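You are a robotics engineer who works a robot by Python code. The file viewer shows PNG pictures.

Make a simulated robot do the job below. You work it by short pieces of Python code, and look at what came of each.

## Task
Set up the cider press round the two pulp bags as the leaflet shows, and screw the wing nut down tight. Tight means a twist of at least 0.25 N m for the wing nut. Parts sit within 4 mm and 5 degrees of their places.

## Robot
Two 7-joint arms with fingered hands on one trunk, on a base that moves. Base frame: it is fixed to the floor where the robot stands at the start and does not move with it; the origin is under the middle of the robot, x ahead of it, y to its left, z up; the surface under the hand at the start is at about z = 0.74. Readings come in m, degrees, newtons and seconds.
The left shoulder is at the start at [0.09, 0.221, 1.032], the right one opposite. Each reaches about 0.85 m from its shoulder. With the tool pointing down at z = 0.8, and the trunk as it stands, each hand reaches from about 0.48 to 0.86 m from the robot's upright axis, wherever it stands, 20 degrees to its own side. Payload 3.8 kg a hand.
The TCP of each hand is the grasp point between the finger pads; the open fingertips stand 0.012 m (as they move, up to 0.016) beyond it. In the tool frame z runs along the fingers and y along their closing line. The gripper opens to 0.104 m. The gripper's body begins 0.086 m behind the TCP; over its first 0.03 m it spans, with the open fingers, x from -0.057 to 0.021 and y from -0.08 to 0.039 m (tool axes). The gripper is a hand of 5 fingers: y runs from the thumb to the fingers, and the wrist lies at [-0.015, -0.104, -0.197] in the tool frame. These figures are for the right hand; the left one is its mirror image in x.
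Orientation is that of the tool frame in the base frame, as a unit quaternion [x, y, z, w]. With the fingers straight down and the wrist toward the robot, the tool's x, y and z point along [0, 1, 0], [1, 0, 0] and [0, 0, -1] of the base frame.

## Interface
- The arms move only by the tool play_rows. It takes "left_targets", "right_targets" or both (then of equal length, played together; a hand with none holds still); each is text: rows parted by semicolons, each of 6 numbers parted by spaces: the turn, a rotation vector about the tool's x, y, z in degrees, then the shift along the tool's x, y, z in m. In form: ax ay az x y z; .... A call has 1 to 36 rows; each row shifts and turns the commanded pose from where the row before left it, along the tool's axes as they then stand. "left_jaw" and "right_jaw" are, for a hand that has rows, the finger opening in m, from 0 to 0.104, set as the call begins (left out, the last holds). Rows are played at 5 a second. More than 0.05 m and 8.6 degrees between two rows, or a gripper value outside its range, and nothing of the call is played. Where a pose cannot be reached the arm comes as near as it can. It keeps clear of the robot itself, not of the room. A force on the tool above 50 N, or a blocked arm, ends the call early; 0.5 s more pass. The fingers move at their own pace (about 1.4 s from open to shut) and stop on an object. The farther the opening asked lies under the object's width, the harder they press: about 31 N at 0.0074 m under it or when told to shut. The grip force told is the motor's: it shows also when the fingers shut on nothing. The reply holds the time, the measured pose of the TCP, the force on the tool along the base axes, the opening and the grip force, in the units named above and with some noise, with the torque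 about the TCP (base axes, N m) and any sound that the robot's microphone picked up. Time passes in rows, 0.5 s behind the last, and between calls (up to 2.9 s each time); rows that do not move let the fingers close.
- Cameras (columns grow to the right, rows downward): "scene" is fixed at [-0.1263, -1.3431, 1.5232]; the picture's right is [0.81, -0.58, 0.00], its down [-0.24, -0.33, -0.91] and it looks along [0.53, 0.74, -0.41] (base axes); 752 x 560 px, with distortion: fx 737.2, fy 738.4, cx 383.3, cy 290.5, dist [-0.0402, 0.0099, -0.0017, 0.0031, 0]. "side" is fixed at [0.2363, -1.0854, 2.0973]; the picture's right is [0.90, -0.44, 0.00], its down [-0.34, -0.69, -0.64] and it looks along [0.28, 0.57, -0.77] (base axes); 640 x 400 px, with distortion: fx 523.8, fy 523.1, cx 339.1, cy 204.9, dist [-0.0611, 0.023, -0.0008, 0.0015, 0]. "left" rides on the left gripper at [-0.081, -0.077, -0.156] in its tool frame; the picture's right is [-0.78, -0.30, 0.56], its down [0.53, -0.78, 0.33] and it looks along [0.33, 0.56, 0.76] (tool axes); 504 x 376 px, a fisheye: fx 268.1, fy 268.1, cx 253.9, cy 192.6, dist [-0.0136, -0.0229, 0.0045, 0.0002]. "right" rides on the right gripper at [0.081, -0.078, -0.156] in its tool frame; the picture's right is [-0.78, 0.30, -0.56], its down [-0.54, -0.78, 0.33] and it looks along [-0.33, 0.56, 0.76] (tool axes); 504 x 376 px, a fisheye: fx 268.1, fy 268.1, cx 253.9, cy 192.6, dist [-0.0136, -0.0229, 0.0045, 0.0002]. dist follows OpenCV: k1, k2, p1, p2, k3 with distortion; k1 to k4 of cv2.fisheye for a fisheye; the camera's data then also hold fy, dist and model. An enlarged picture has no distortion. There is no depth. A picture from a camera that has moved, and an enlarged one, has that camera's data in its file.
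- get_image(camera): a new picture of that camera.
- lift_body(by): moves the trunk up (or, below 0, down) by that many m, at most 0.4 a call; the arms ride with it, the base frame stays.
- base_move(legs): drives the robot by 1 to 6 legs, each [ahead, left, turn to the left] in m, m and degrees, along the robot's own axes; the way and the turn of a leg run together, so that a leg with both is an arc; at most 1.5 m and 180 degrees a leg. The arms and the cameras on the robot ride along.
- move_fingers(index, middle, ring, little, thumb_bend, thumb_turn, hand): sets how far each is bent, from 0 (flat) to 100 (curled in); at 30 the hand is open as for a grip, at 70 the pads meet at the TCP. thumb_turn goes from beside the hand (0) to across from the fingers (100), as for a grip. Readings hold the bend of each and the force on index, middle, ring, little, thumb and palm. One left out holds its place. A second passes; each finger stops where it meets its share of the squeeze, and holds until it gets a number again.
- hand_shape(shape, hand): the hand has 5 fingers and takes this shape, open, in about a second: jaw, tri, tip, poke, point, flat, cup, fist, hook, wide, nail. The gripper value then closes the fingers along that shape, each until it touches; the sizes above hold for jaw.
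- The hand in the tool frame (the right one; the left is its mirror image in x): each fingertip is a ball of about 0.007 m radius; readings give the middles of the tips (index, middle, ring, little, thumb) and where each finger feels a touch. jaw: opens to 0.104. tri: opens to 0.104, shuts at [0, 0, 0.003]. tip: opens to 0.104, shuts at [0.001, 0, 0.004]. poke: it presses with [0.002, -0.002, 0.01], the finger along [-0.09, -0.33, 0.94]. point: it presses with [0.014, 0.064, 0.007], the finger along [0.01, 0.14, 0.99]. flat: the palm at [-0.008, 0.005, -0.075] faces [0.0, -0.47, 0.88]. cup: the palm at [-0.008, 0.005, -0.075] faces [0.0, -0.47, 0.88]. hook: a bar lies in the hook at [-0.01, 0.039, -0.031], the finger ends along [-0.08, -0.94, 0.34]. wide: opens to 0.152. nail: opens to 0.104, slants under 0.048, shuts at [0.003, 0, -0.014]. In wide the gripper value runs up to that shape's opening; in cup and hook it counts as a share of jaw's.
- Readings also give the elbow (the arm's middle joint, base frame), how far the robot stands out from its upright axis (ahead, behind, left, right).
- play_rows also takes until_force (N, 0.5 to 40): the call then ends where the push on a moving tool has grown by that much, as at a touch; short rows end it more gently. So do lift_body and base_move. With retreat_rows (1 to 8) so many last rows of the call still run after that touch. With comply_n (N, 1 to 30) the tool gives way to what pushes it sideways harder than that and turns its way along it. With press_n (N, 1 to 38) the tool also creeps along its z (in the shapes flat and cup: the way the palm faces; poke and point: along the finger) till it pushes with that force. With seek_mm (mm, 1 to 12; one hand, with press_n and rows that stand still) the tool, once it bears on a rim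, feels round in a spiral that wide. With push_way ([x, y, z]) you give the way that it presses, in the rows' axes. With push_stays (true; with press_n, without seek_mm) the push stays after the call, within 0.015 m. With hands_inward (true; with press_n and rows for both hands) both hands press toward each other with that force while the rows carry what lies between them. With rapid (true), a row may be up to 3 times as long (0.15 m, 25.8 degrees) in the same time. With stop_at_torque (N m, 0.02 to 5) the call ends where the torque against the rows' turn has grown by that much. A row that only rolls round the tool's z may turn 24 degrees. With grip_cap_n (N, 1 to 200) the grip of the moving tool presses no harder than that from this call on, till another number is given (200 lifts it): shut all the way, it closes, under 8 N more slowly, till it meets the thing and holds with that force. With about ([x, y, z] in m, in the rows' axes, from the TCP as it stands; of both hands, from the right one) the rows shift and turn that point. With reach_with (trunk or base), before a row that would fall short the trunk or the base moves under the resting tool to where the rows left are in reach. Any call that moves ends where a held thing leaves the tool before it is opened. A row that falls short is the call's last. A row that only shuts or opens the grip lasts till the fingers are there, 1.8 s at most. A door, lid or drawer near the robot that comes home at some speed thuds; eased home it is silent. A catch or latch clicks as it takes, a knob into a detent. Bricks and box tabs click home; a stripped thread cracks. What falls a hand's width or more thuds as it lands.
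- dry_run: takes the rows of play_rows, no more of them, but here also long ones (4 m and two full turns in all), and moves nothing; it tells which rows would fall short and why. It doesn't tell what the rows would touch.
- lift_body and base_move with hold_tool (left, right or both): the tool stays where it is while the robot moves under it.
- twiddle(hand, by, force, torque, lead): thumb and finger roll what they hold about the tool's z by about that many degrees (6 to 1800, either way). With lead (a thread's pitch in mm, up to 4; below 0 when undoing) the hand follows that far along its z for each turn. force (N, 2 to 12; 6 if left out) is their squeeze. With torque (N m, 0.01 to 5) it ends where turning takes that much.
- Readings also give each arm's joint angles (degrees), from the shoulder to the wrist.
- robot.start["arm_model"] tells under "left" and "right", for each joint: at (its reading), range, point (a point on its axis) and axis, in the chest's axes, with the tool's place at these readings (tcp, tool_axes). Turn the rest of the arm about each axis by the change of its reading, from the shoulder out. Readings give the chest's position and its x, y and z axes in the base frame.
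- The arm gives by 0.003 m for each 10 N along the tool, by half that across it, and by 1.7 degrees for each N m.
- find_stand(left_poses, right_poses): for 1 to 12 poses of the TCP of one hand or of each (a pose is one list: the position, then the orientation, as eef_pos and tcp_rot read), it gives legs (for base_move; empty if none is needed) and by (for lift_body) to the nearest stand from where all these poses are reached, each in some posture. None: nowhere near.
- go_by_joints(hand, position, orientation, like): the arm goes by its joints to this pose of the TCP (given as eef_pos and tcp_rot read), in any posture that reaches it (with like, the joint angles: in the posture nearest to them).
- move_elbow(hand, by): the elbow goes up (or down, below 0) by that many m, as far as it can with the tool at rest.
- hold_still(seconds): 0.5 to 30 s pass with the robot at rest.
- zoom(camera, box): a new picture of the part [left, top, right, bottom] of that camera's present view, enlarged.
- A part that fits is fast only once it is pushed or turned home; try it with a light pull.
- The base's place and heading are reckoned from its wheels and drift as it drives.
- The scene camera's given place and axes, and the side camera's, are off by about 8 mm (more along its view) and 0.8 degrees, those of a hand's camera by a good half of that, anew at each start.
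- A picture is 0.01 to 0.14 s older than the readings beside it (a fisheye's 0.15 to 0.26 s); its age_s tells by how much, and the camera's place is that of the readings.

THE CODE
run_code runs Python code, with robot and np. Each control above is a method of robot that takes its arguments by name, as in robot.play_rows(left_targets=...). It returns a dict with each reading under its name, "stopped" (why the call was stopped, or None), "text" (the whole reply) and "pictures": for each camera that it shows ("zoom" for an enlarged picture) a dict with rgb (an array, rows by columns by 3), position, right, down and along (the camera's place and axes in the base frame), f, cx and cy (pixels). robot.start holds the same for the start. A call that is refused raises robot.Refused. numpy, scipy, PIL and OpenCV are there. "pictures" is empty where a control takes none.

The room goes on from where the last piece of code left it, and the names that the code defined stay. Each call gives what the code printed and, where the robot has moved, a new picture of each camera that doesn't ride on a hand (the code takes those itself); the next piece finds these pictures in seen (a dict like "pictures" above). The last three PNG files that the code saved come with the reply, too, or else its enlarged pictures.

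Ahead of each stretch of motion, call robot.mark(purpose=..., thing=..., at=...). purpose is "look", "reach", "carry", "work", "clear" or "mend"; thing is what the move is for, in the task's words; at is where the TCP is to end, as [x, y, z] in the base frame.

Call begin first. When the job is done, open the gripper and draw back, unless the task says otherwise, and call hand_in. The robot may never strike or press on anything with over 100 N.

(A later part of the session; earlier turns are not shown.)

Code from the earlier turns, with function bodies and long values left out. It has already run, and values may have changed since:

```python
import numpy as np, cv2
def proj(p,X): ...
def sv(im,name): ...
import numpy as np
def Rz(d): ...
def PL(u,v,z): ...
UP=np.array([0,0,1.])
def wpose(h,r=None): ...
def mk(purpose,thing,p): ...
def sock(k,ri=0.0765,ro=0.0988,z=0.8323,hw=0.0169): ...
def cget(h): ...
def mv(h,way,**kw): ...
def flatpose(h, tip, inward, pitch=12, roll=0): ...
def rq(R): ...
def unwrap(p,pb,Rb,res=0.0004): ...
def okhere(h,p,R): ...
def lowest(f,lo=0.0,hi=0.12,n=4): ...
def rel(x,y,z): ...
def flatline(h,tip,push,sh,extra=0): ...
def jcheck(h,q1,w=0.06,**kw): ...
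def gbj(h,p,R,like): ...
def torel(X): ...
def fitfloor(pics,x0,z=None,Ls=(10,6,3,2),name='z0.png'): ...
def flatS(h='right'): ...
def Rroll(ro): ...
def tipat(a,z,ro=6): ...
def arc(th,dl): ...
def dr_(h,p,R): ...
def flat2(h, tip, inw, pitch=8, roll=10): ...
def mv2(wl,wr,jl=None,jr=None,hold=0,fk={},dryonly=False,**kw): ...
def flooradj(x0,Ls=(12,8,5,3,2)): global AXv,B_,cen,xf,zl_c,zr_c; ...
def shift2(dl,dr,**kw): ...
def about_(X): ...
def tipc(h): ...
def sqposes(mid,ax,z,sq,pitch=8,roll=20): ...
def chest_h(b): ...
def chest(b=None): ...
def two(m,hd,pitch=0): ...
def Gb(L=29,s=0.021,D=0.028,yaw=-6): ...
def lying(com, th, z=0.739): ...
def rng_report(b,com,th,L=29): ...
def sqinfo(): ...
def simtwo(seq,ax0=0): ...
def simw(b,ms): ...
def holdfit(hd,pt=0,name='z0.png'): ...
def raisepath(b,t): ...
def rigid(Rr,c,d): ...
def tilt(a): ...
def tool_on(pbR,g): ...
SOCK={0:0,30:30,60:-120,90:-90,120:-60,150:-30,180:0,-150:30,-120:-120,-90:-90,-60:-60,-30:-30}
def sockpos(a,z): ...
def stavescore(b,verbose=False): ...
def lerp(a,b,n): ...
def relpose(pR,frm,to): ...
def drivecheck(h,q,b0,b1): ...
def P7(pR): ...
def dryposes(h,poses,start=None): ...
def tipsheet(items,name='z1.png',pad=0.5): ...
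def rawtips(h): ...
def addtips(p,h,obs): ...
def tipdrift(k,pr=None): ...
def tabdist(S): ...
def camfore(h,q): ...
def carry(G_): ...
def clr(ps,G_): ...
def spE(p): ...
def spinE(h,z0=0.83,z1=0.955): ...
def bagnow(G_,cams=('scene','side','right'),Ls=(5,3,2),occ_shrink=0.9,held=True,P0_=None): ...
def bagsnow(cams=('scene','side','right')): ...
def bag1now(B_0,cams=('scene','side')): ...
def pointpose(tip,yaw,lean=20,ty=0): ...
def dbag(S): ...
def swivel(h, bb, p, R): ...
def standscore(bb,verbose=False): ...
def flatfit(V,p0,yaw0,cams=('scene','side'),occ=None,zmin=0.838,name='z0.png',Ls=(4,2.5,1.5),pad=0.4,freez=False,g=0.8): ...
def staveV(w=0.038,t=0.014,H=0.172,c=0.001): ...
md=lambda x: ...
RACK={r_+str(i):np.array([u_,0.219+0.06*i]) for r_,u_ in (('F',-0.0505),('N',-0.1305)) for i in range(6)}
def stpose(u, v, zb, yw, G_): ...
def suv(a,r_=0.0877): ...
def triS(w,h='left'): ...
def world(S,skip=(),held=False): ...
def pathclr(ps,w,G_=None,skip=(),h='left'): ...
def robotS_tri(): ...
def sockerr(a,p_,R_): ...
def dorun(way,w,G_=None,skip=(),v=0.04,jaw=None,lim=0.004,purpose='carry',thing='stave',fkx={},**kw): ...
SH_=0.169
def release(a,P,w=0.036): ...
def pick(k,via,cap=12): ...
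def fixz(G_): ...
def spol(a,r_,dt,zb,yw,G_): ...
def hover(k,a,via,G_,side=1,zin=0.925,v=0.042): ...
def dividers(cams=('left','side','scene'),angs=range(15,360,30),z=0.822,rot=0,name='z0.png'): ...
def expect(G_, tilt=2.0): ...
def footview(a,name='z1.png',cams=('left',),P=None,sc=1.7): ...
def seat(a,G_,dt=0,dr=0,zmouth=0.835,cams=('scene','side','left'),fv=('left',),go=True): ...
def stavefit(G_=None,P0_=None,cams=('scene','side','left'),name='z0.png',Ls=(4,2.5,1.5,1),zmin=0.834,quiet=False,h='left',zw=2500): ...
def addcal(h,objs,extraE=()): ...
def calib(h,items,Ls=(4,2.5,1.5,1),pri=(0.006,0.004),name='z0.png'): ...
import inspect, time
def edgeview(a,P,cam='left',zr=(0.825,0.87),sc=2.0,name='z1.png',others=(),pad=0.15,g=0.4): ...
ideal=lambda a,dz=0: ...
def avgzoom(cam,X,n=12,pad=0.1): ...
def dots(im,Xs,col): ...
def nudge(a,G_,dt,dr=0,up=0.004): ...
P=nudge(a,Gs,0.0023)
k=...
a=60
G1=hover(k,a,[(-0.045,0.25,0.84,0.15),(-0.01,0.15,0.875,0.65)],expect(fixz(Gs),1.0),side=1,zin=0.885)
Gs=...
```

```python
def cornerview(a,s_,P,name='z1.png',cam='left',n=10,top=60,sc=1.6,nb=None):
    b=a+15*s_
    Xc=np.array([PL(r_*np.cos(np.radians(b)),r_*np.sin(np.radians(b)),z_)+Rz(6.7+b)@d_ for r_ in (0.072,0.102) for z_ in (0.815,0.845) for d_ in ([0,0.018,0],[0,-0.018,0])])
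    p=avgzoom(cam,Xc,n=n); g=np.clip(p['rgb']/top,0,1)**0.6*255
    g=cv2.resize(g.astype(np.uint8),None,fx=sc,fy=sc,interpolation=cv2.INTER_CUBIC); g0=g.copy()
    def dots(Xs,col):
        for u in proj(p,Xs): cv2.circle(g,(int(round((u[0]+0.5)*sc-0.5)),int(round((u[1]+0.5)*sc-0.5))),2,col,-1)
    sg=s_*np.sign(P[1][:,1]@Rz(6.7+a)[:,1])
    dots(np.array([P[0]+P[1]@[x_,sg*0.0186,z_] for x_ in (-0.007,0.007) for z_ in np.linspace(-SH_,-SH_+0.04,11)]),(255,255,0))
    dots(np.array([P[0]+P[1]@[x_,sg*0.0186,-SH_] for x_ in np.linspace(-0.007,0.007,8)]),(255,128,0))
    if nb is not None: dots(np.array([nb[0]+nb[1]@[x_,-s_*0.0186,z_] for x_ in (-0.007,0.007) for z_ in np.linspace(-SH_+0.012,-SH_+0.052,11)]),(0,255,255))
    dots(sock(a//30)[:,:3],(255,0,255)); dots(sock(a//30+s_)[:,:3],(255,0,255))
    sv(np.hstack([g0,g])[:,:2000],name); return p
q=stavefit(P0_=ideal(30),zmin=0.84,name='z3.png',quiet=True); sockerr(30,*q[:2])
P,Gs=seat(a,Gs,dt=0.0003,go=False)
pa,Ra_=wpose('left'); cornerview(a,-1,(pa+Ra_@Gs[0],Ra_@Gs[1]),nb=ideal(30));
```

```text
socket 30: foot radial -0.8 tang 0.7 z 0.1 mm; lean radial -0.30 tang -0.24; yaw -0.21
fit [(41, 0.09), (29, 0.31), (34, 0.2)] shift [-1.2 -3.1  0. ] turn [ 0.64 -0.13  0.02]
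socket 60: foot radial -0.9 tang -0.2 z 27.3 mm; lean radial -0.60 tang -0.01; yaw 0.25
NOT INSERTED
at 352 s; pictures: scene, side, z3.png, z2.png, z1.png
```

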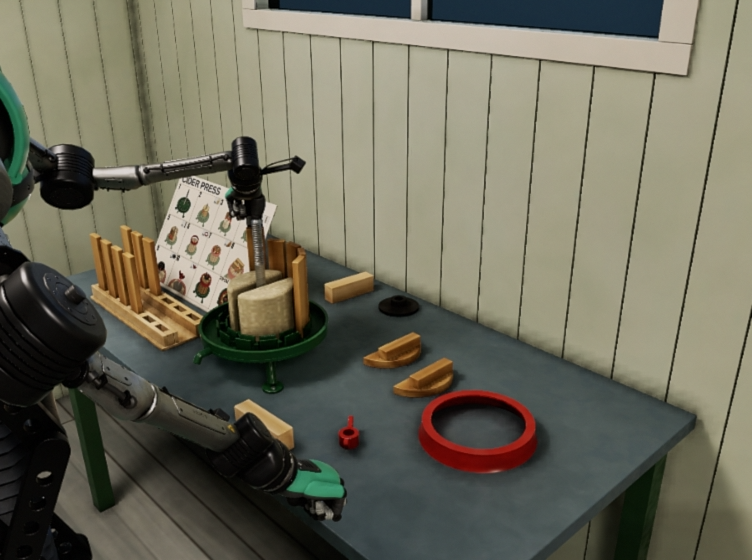

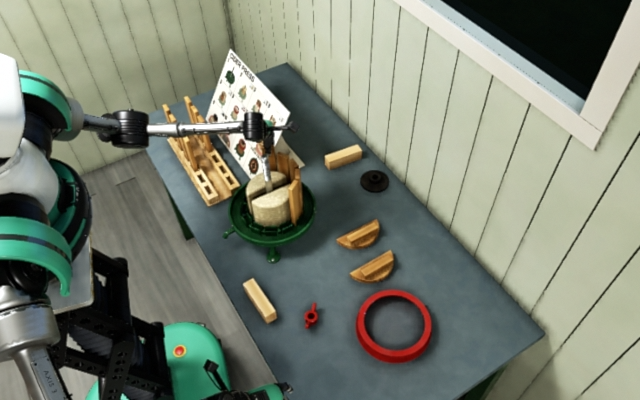

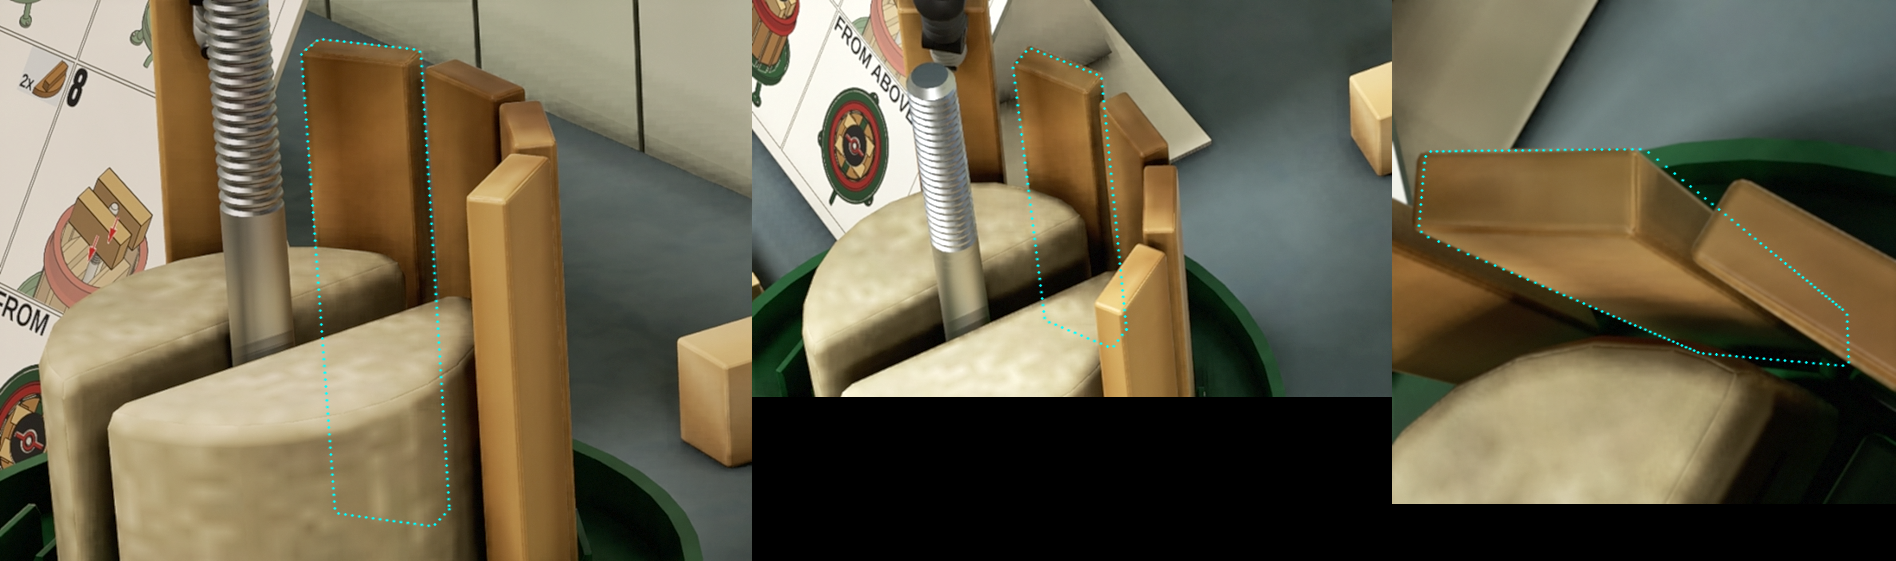

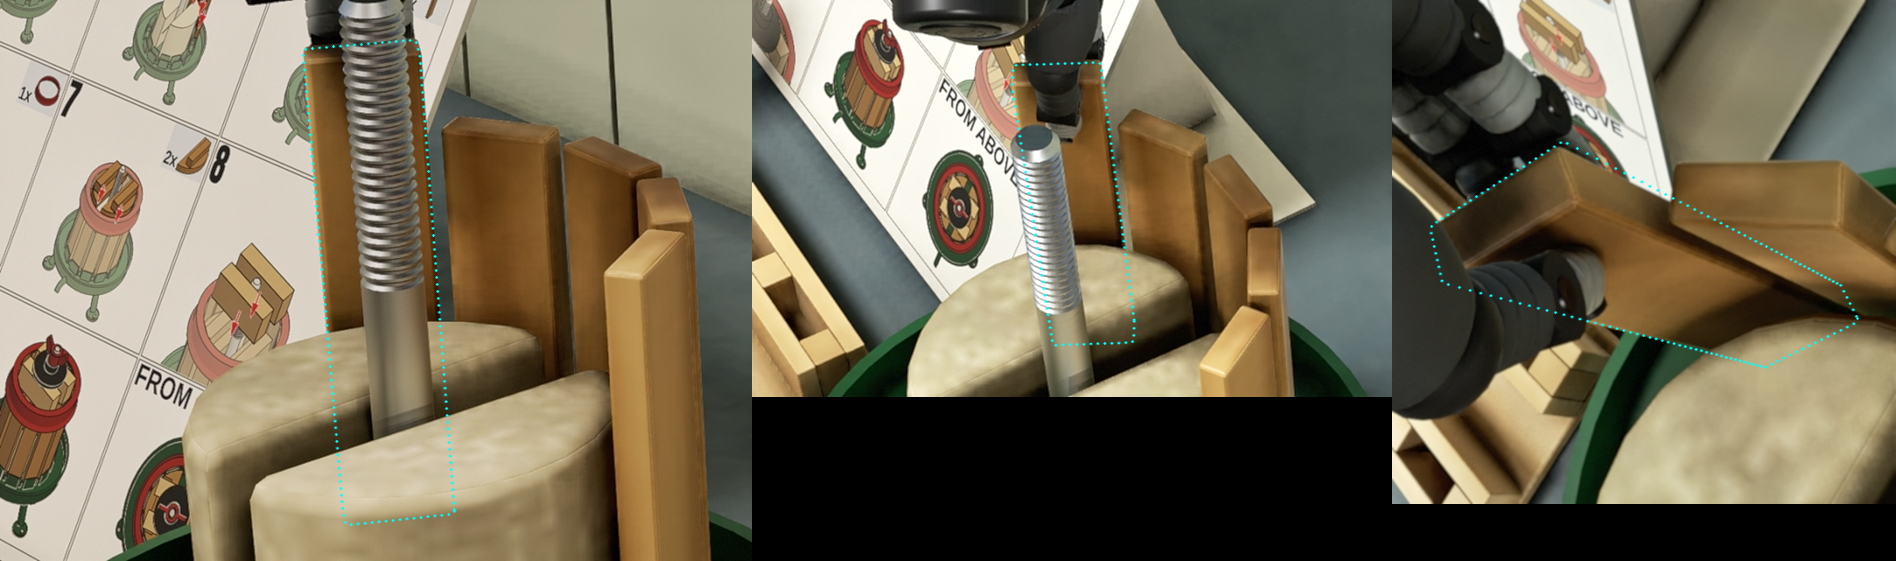

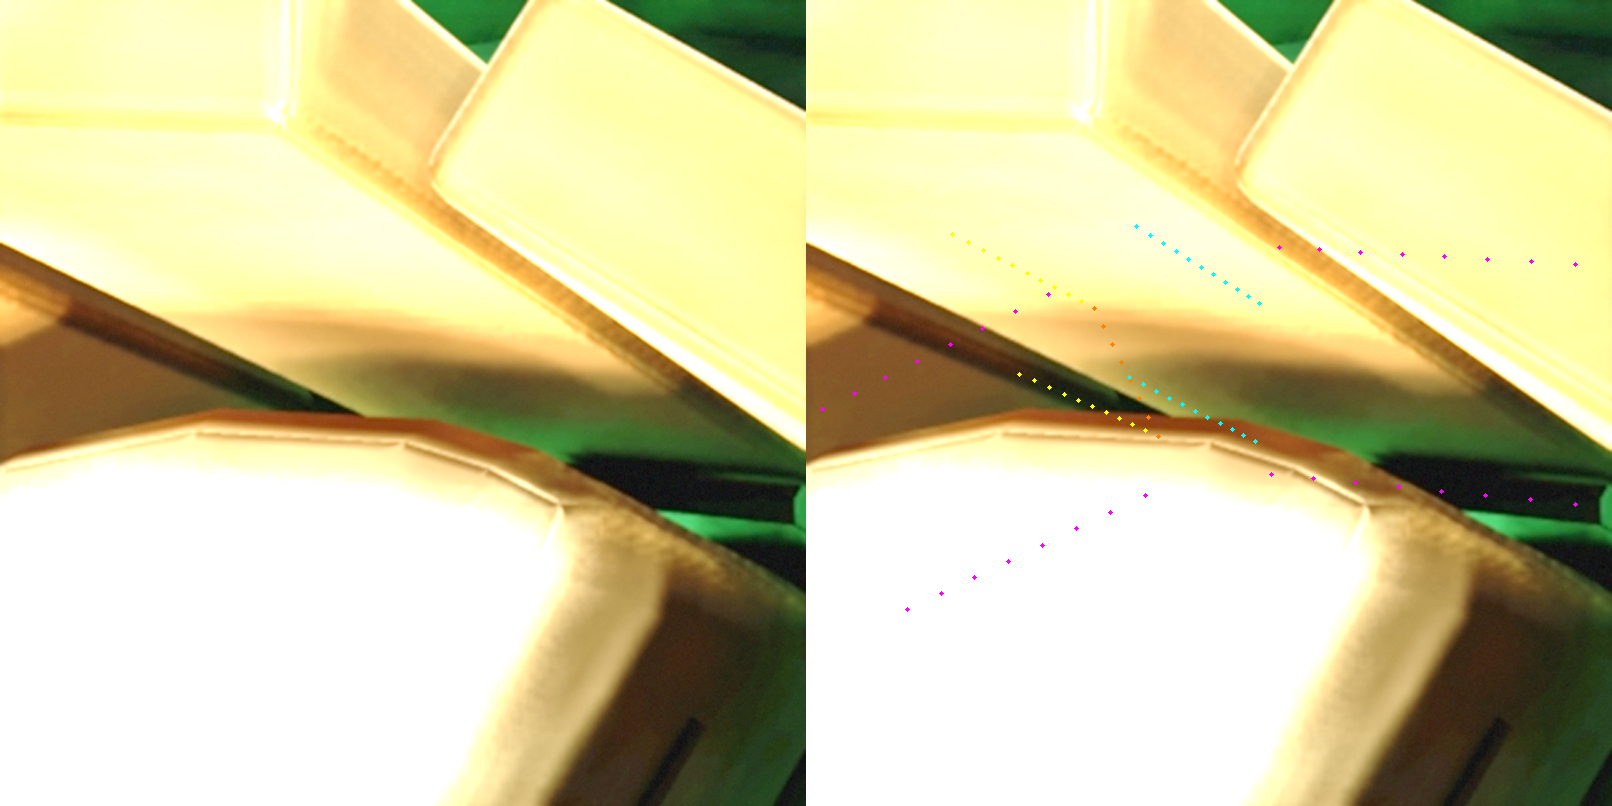

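```python
P,Gs=seat(a,Gs,dt=0.0011,zmouth=None); print(P)
```

```text
fit [(41, 0.11), (29, 0.29), (33, 0.15)] shift [-0.  -0.1  0. ] turn [ 0.01 -0.01  0.05]
socket 60: foot radial -0.9 tang -0.2 z 27.3 mm; lean radial -0.61 tang -0.00; yaw 0.30
stopped in row 5 (le [-1.1, -0.2, -0.8] foot z by the arm 0.8327
fit [(41, 0.07), (29, 0.23), (36, 0.25)] shift [ 1.  -0.   0.1] turn [ 0.04  0.1  -0.03]
socket 60: foot radial 0.5 tang 1.2 z 22.8 mm; lean radial 0.13 tang -0.31; yaw -0.20
None
at 353 s; pictures: scene, side, z2.png, z1.png, z0.png
```

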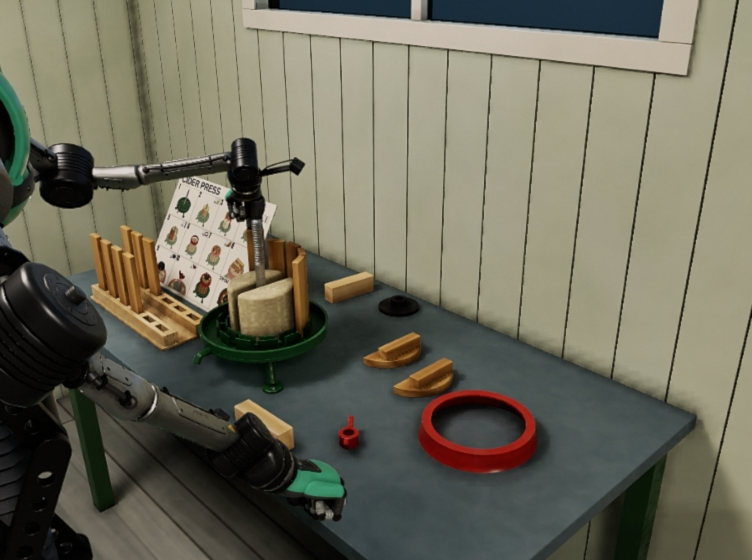

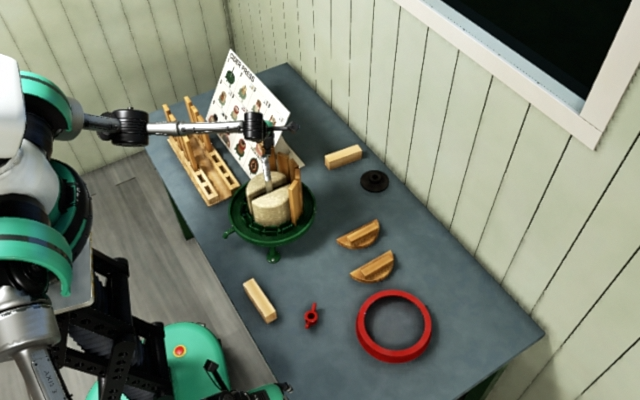

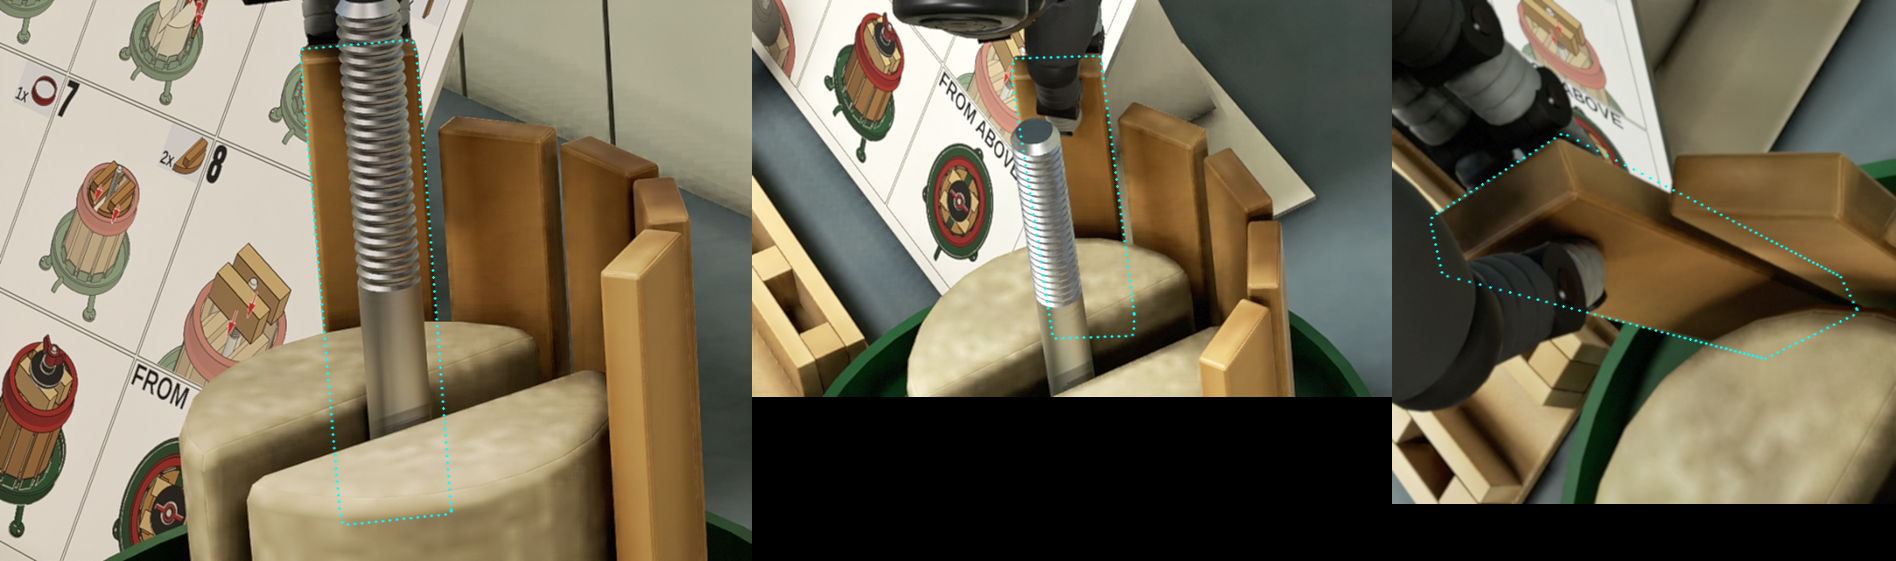

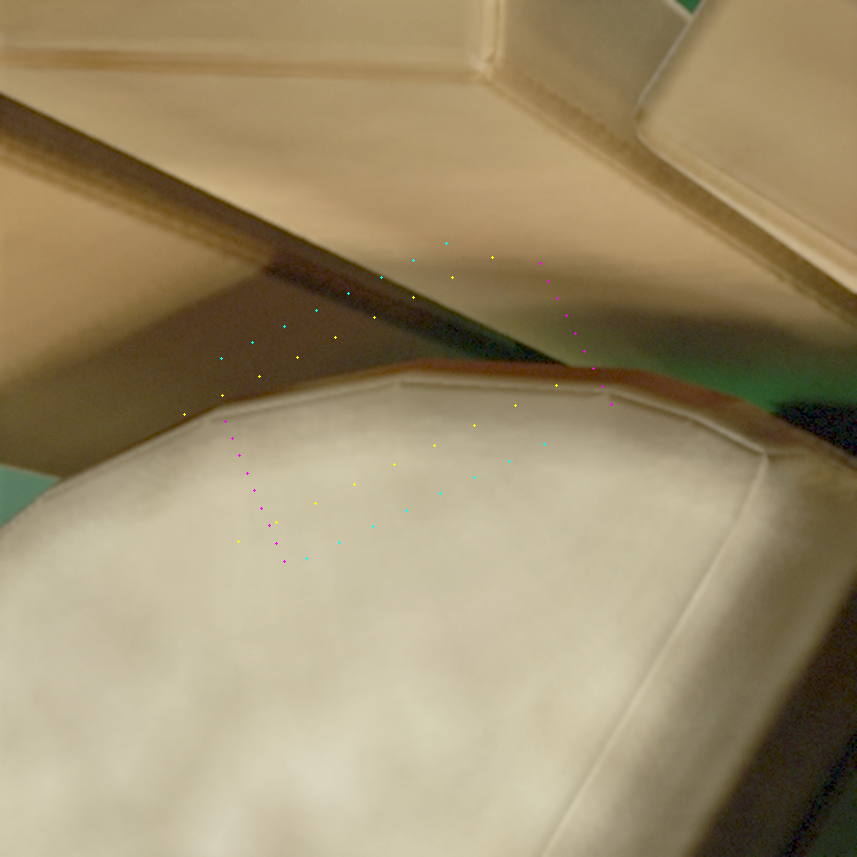

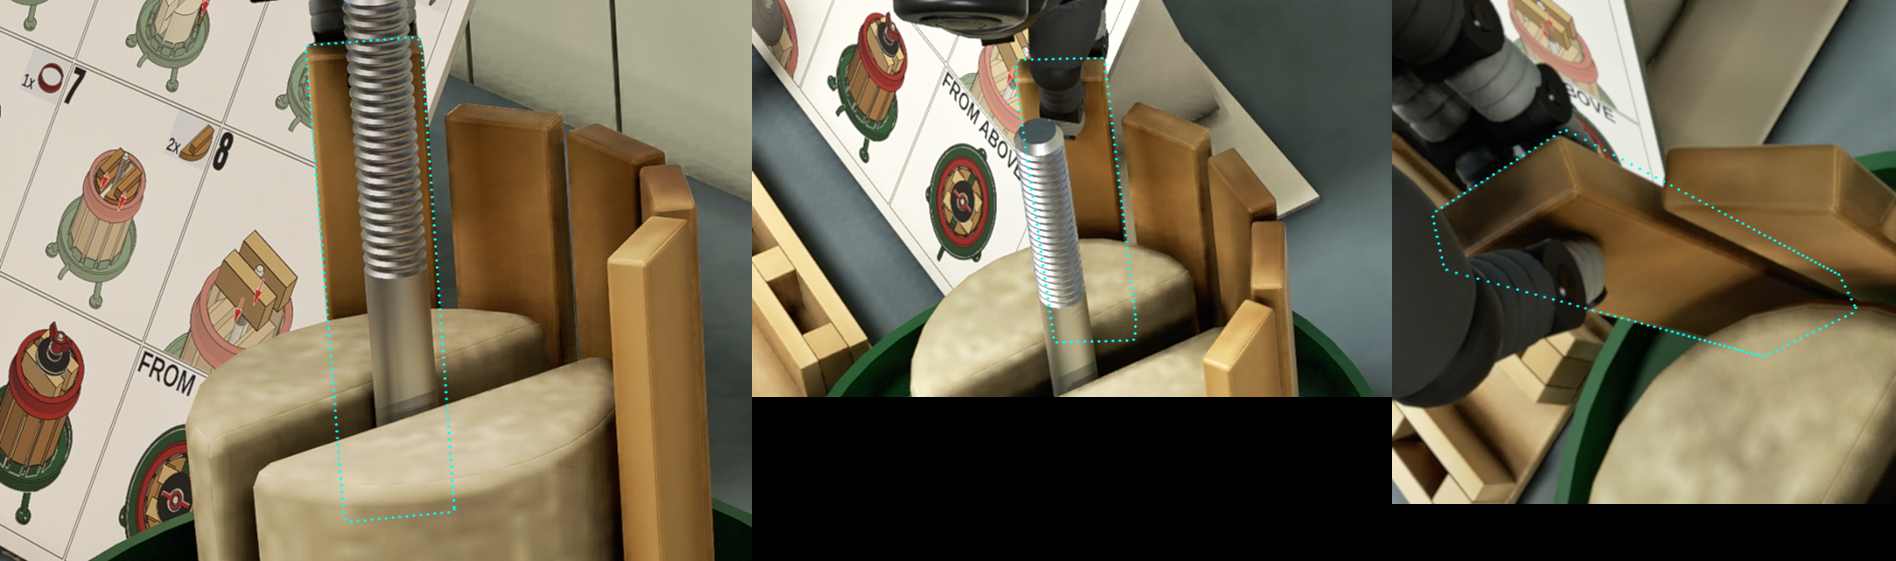

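```python
P=nudge(a,Gs,0.0,dr=-0.0025,up=0.002); print(P)
```

```text
[0.6, -0.3, 2.2] foot z by the arm 0.8090
fit [(32, 0.05), (19, 0.09), (22, 0.19)] shift [1.  2.2 0. ] turn [-0.04  0.25 -0.1 ]
socket 60: foot radial -1.6 tang 1.1 z -0.9 mm; lean radial -0.00 tang -0.24; yaw -0.27
(array([0.5366, 0.0024, 0.9781]), array([[ 0.3999, -0.9165,  0.0038],
       [ 0.9165,  0.3999, -0.0017],
       [ 0.    ,  0.0042,  1.    ]]))
at 356 s; pictures: scene, side, z0.png
```

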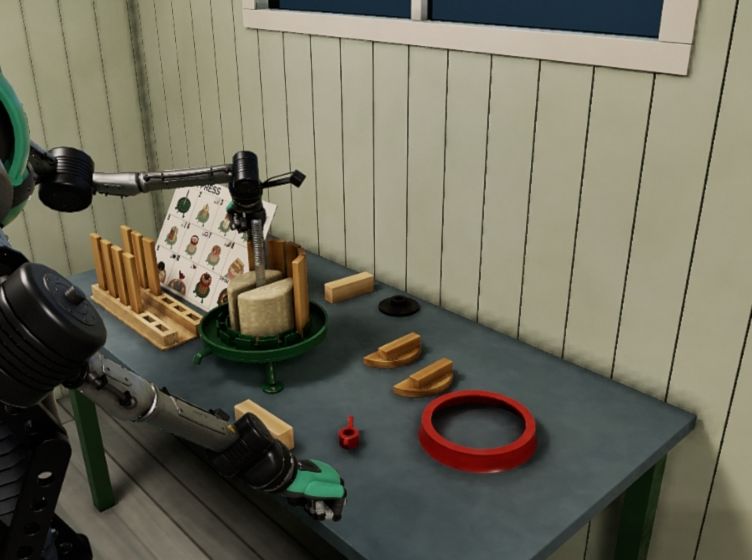

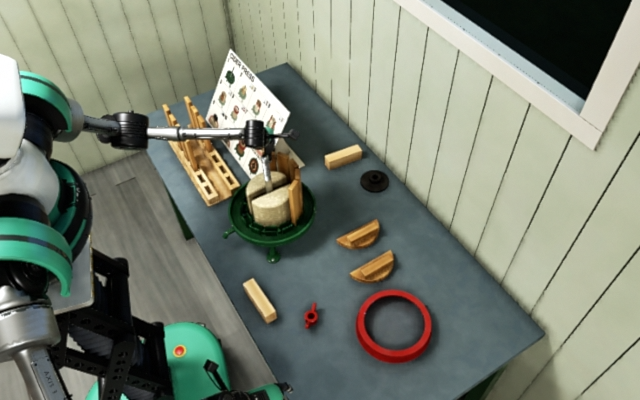

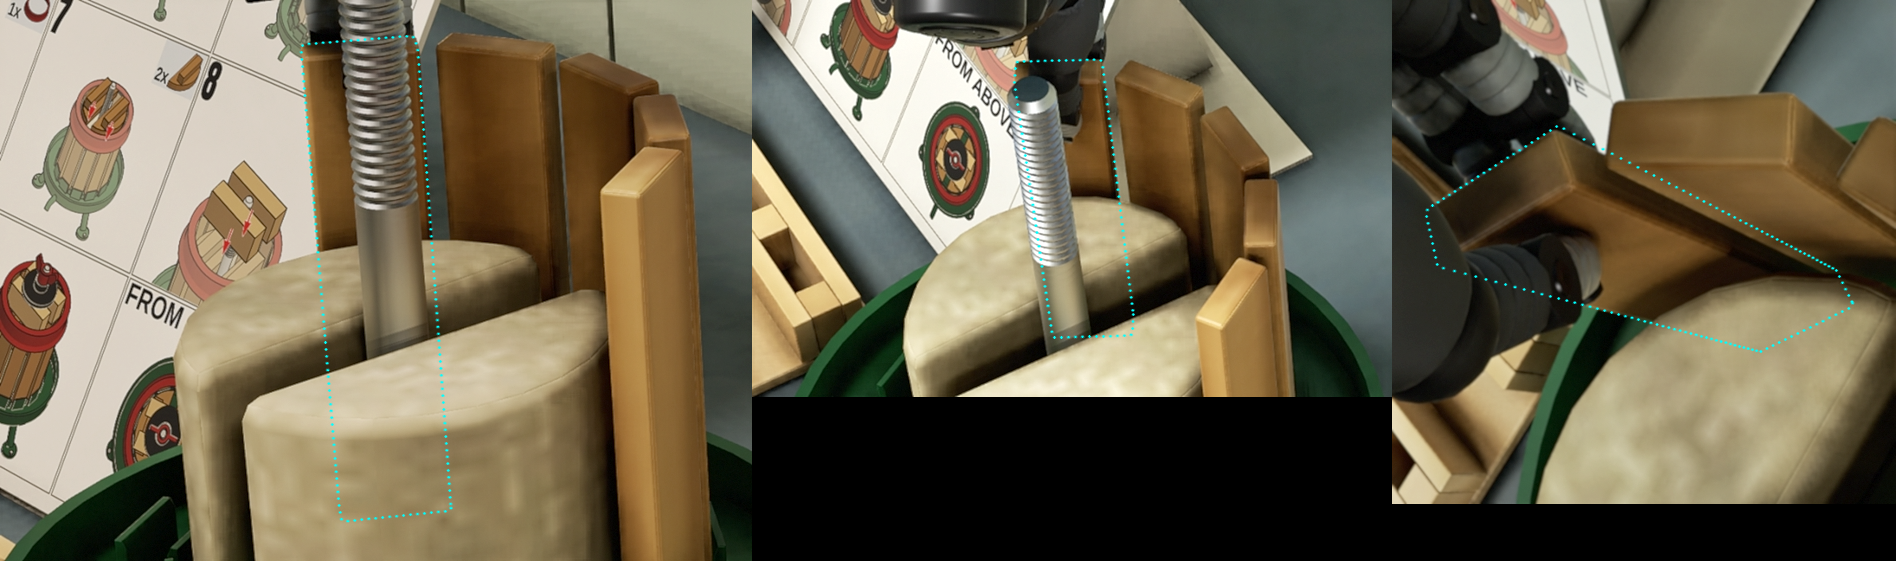

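```python
if release(a,ideal(60)):
    k='N2'; Gs=pick(k,via=[((0.0,0.14,1.03),0.3),((-0.09,0.27,1.0),0.75)])
    print(Gs)
```

```text
released, force 0.1 w 0.0341
14 {'h-spindle': 0.025, 'h-rack': 0.022, 'h-staves': 0.01} 
left t=360.9 stop: None p [0.3346 0.2451 0.9001] yaw 6.7 z [-0.004 -0.003 -1.   ] F [0.2, 0.0, -0.1] M [-0.04, 0.0, 0.01] w 0.0362 g 0.1 [0.0, 0.0, 0.0, 0.1, 0.0, 0.0] q [-44.6, 50.4, 24.2, 98.6, 50.9, -33.2, 9.8] 
   >> left joints allow a turn about the tool's z of: [10.0, -220.0]
   >> stops so far: 2
off [ 0.9  0.4 -0.9]
0.0076 [5.8, 4.1, 0.0, 0.0, 9.7, 0.0]
fit [(65, 0.41), (56, 0.36), (72, 0.11)] shift [-0.8  2.8 -0. ] turn [-0.11 -0.42 -1.23]
(array([ 0.0024, -0.0015, -0.0167]), array([[-0.0219,  0.9998,  0.0008],
       [ 0.9997,  0.0219, -0.0108],
       [-0.0108,  0.0005, -0.9999]]))
at 362 s; pictures: scene, side, z1.png
```

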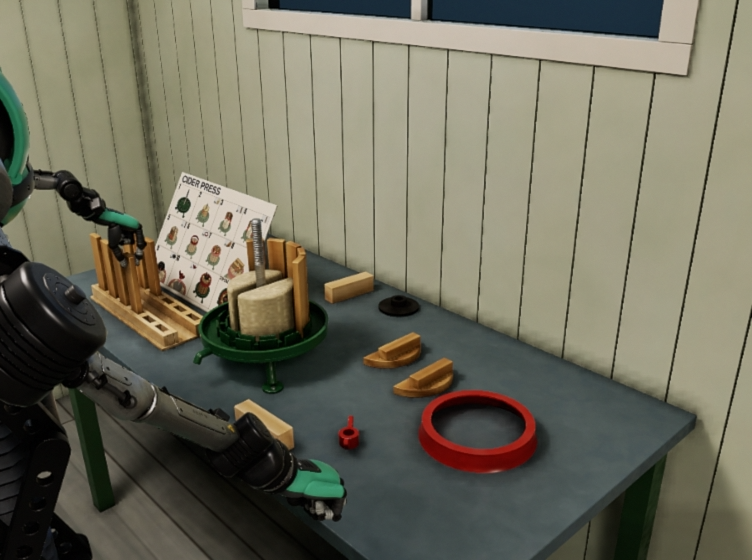

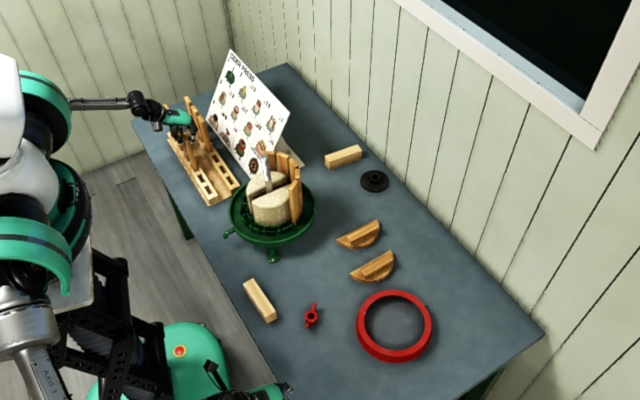

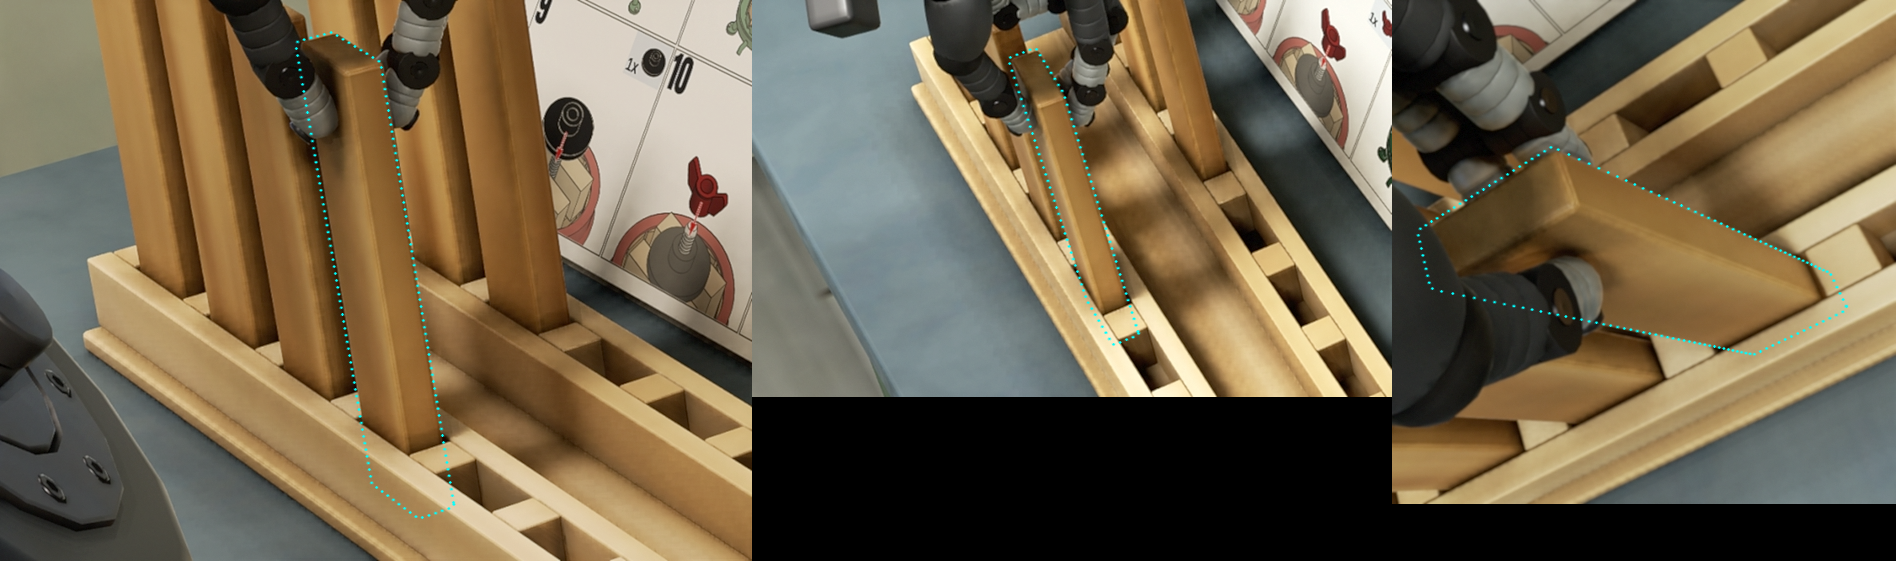

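```python
a=-90
G1=hover(k,a,[(-0.135,0.23,0.84,0.08),(-0.135,0.03,0.875,0.4),(-0.085,-0.09,0.88,0.8)],expect(fixz(Gs),1.0),side=-1,zin=0.88)
if G1 is not None: Gs=G1
```

```text
20 {'h-rack': 0.027, 'h-staves': 0.022, 's-base': 0.008, 's-bag0': 0.012, 's-rack': 0.021, 's-staves': 0.007} 
left t=366.9 stop: None p [ 0.5086 -0.1694  0.9931] yaw -82.1 z [ 0.002 -0.017 -1.   ] F [0.1, -0.1, -0.5] M [0.01, 0.01, 0.03] w 0.0063 g 11.9 [7.6, 4.7, 0.0, 0.0, 12.4, 0.0] q [41.6, 29.8, -38.0, 70.9, 76.4, -72.0, -58.5] 
   >> left_touch: [[-0.009, 0.0057, 0.0048], [0.009, 0.0072, 0.0041], -, -, [-0.0009, -0.0083, 0.0026]]
   >> left joints allow a turn about the tool's z of: [50.0, -200.0]
   >> stops so far: 2
fit [(120, 0.17), (84, 0.1), (67, 0.13)] shift [-2.5  1.1 -0.1] turn [-0.5  -1.16 -1.03]
socket -90: foot radial 4.2 tang -2.0 z 30.9 mm; lean radial -0.65 tang -1.03; yaw -1.12
at 367 s; pictures: scene, side, z0.png
```

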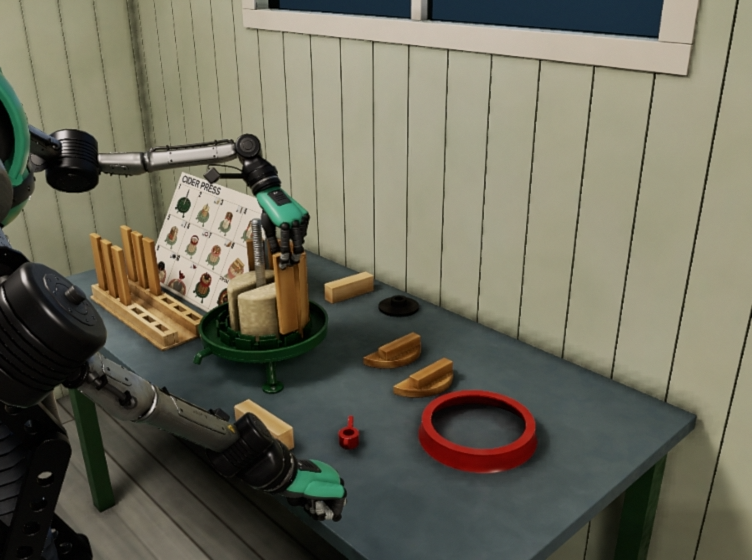

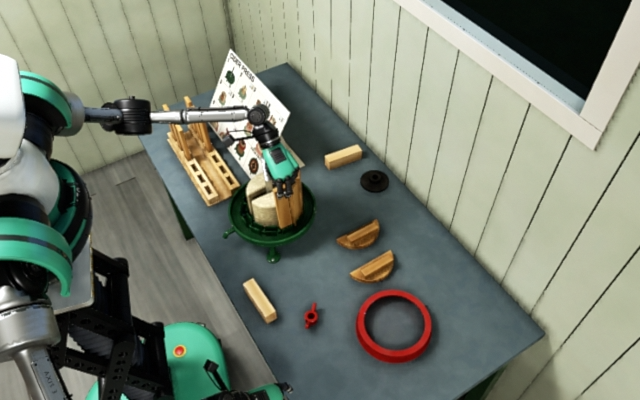

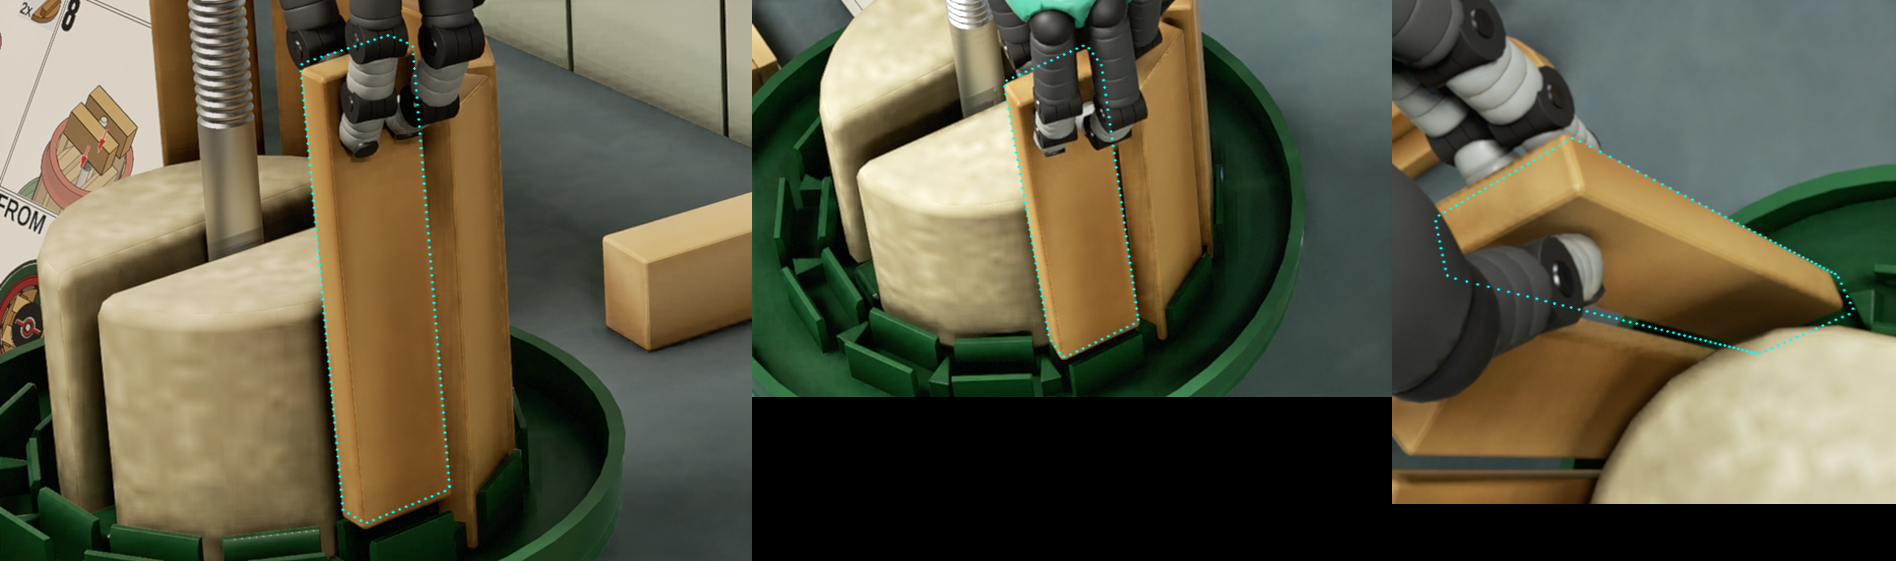

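```python
P,Gs=seat(a,Gs,dt=-0.0008,go=False,fv=('side','scene'))
pa,Ra_=wpose('left'); cornerview(a,-1,(pa+Ra_@Gs[0],Ra_@Gs[1]),name='z3.png',top=120,n=6);
```

```text
fit [(122, 0.16), (82, 0.13), (70, 0.21)] shift [ 0.  -0.2 -0.2] turn [ 0.01 -0.08 -1.39]
socket -90: foot radial -1.4 tang -0.0 z 23.8 mm; lean radial 0.21 tang -0.24; yaw -1.13
NOT INSERTED
at 368 s; pictures: scene, side, z2.png, z3.png
```

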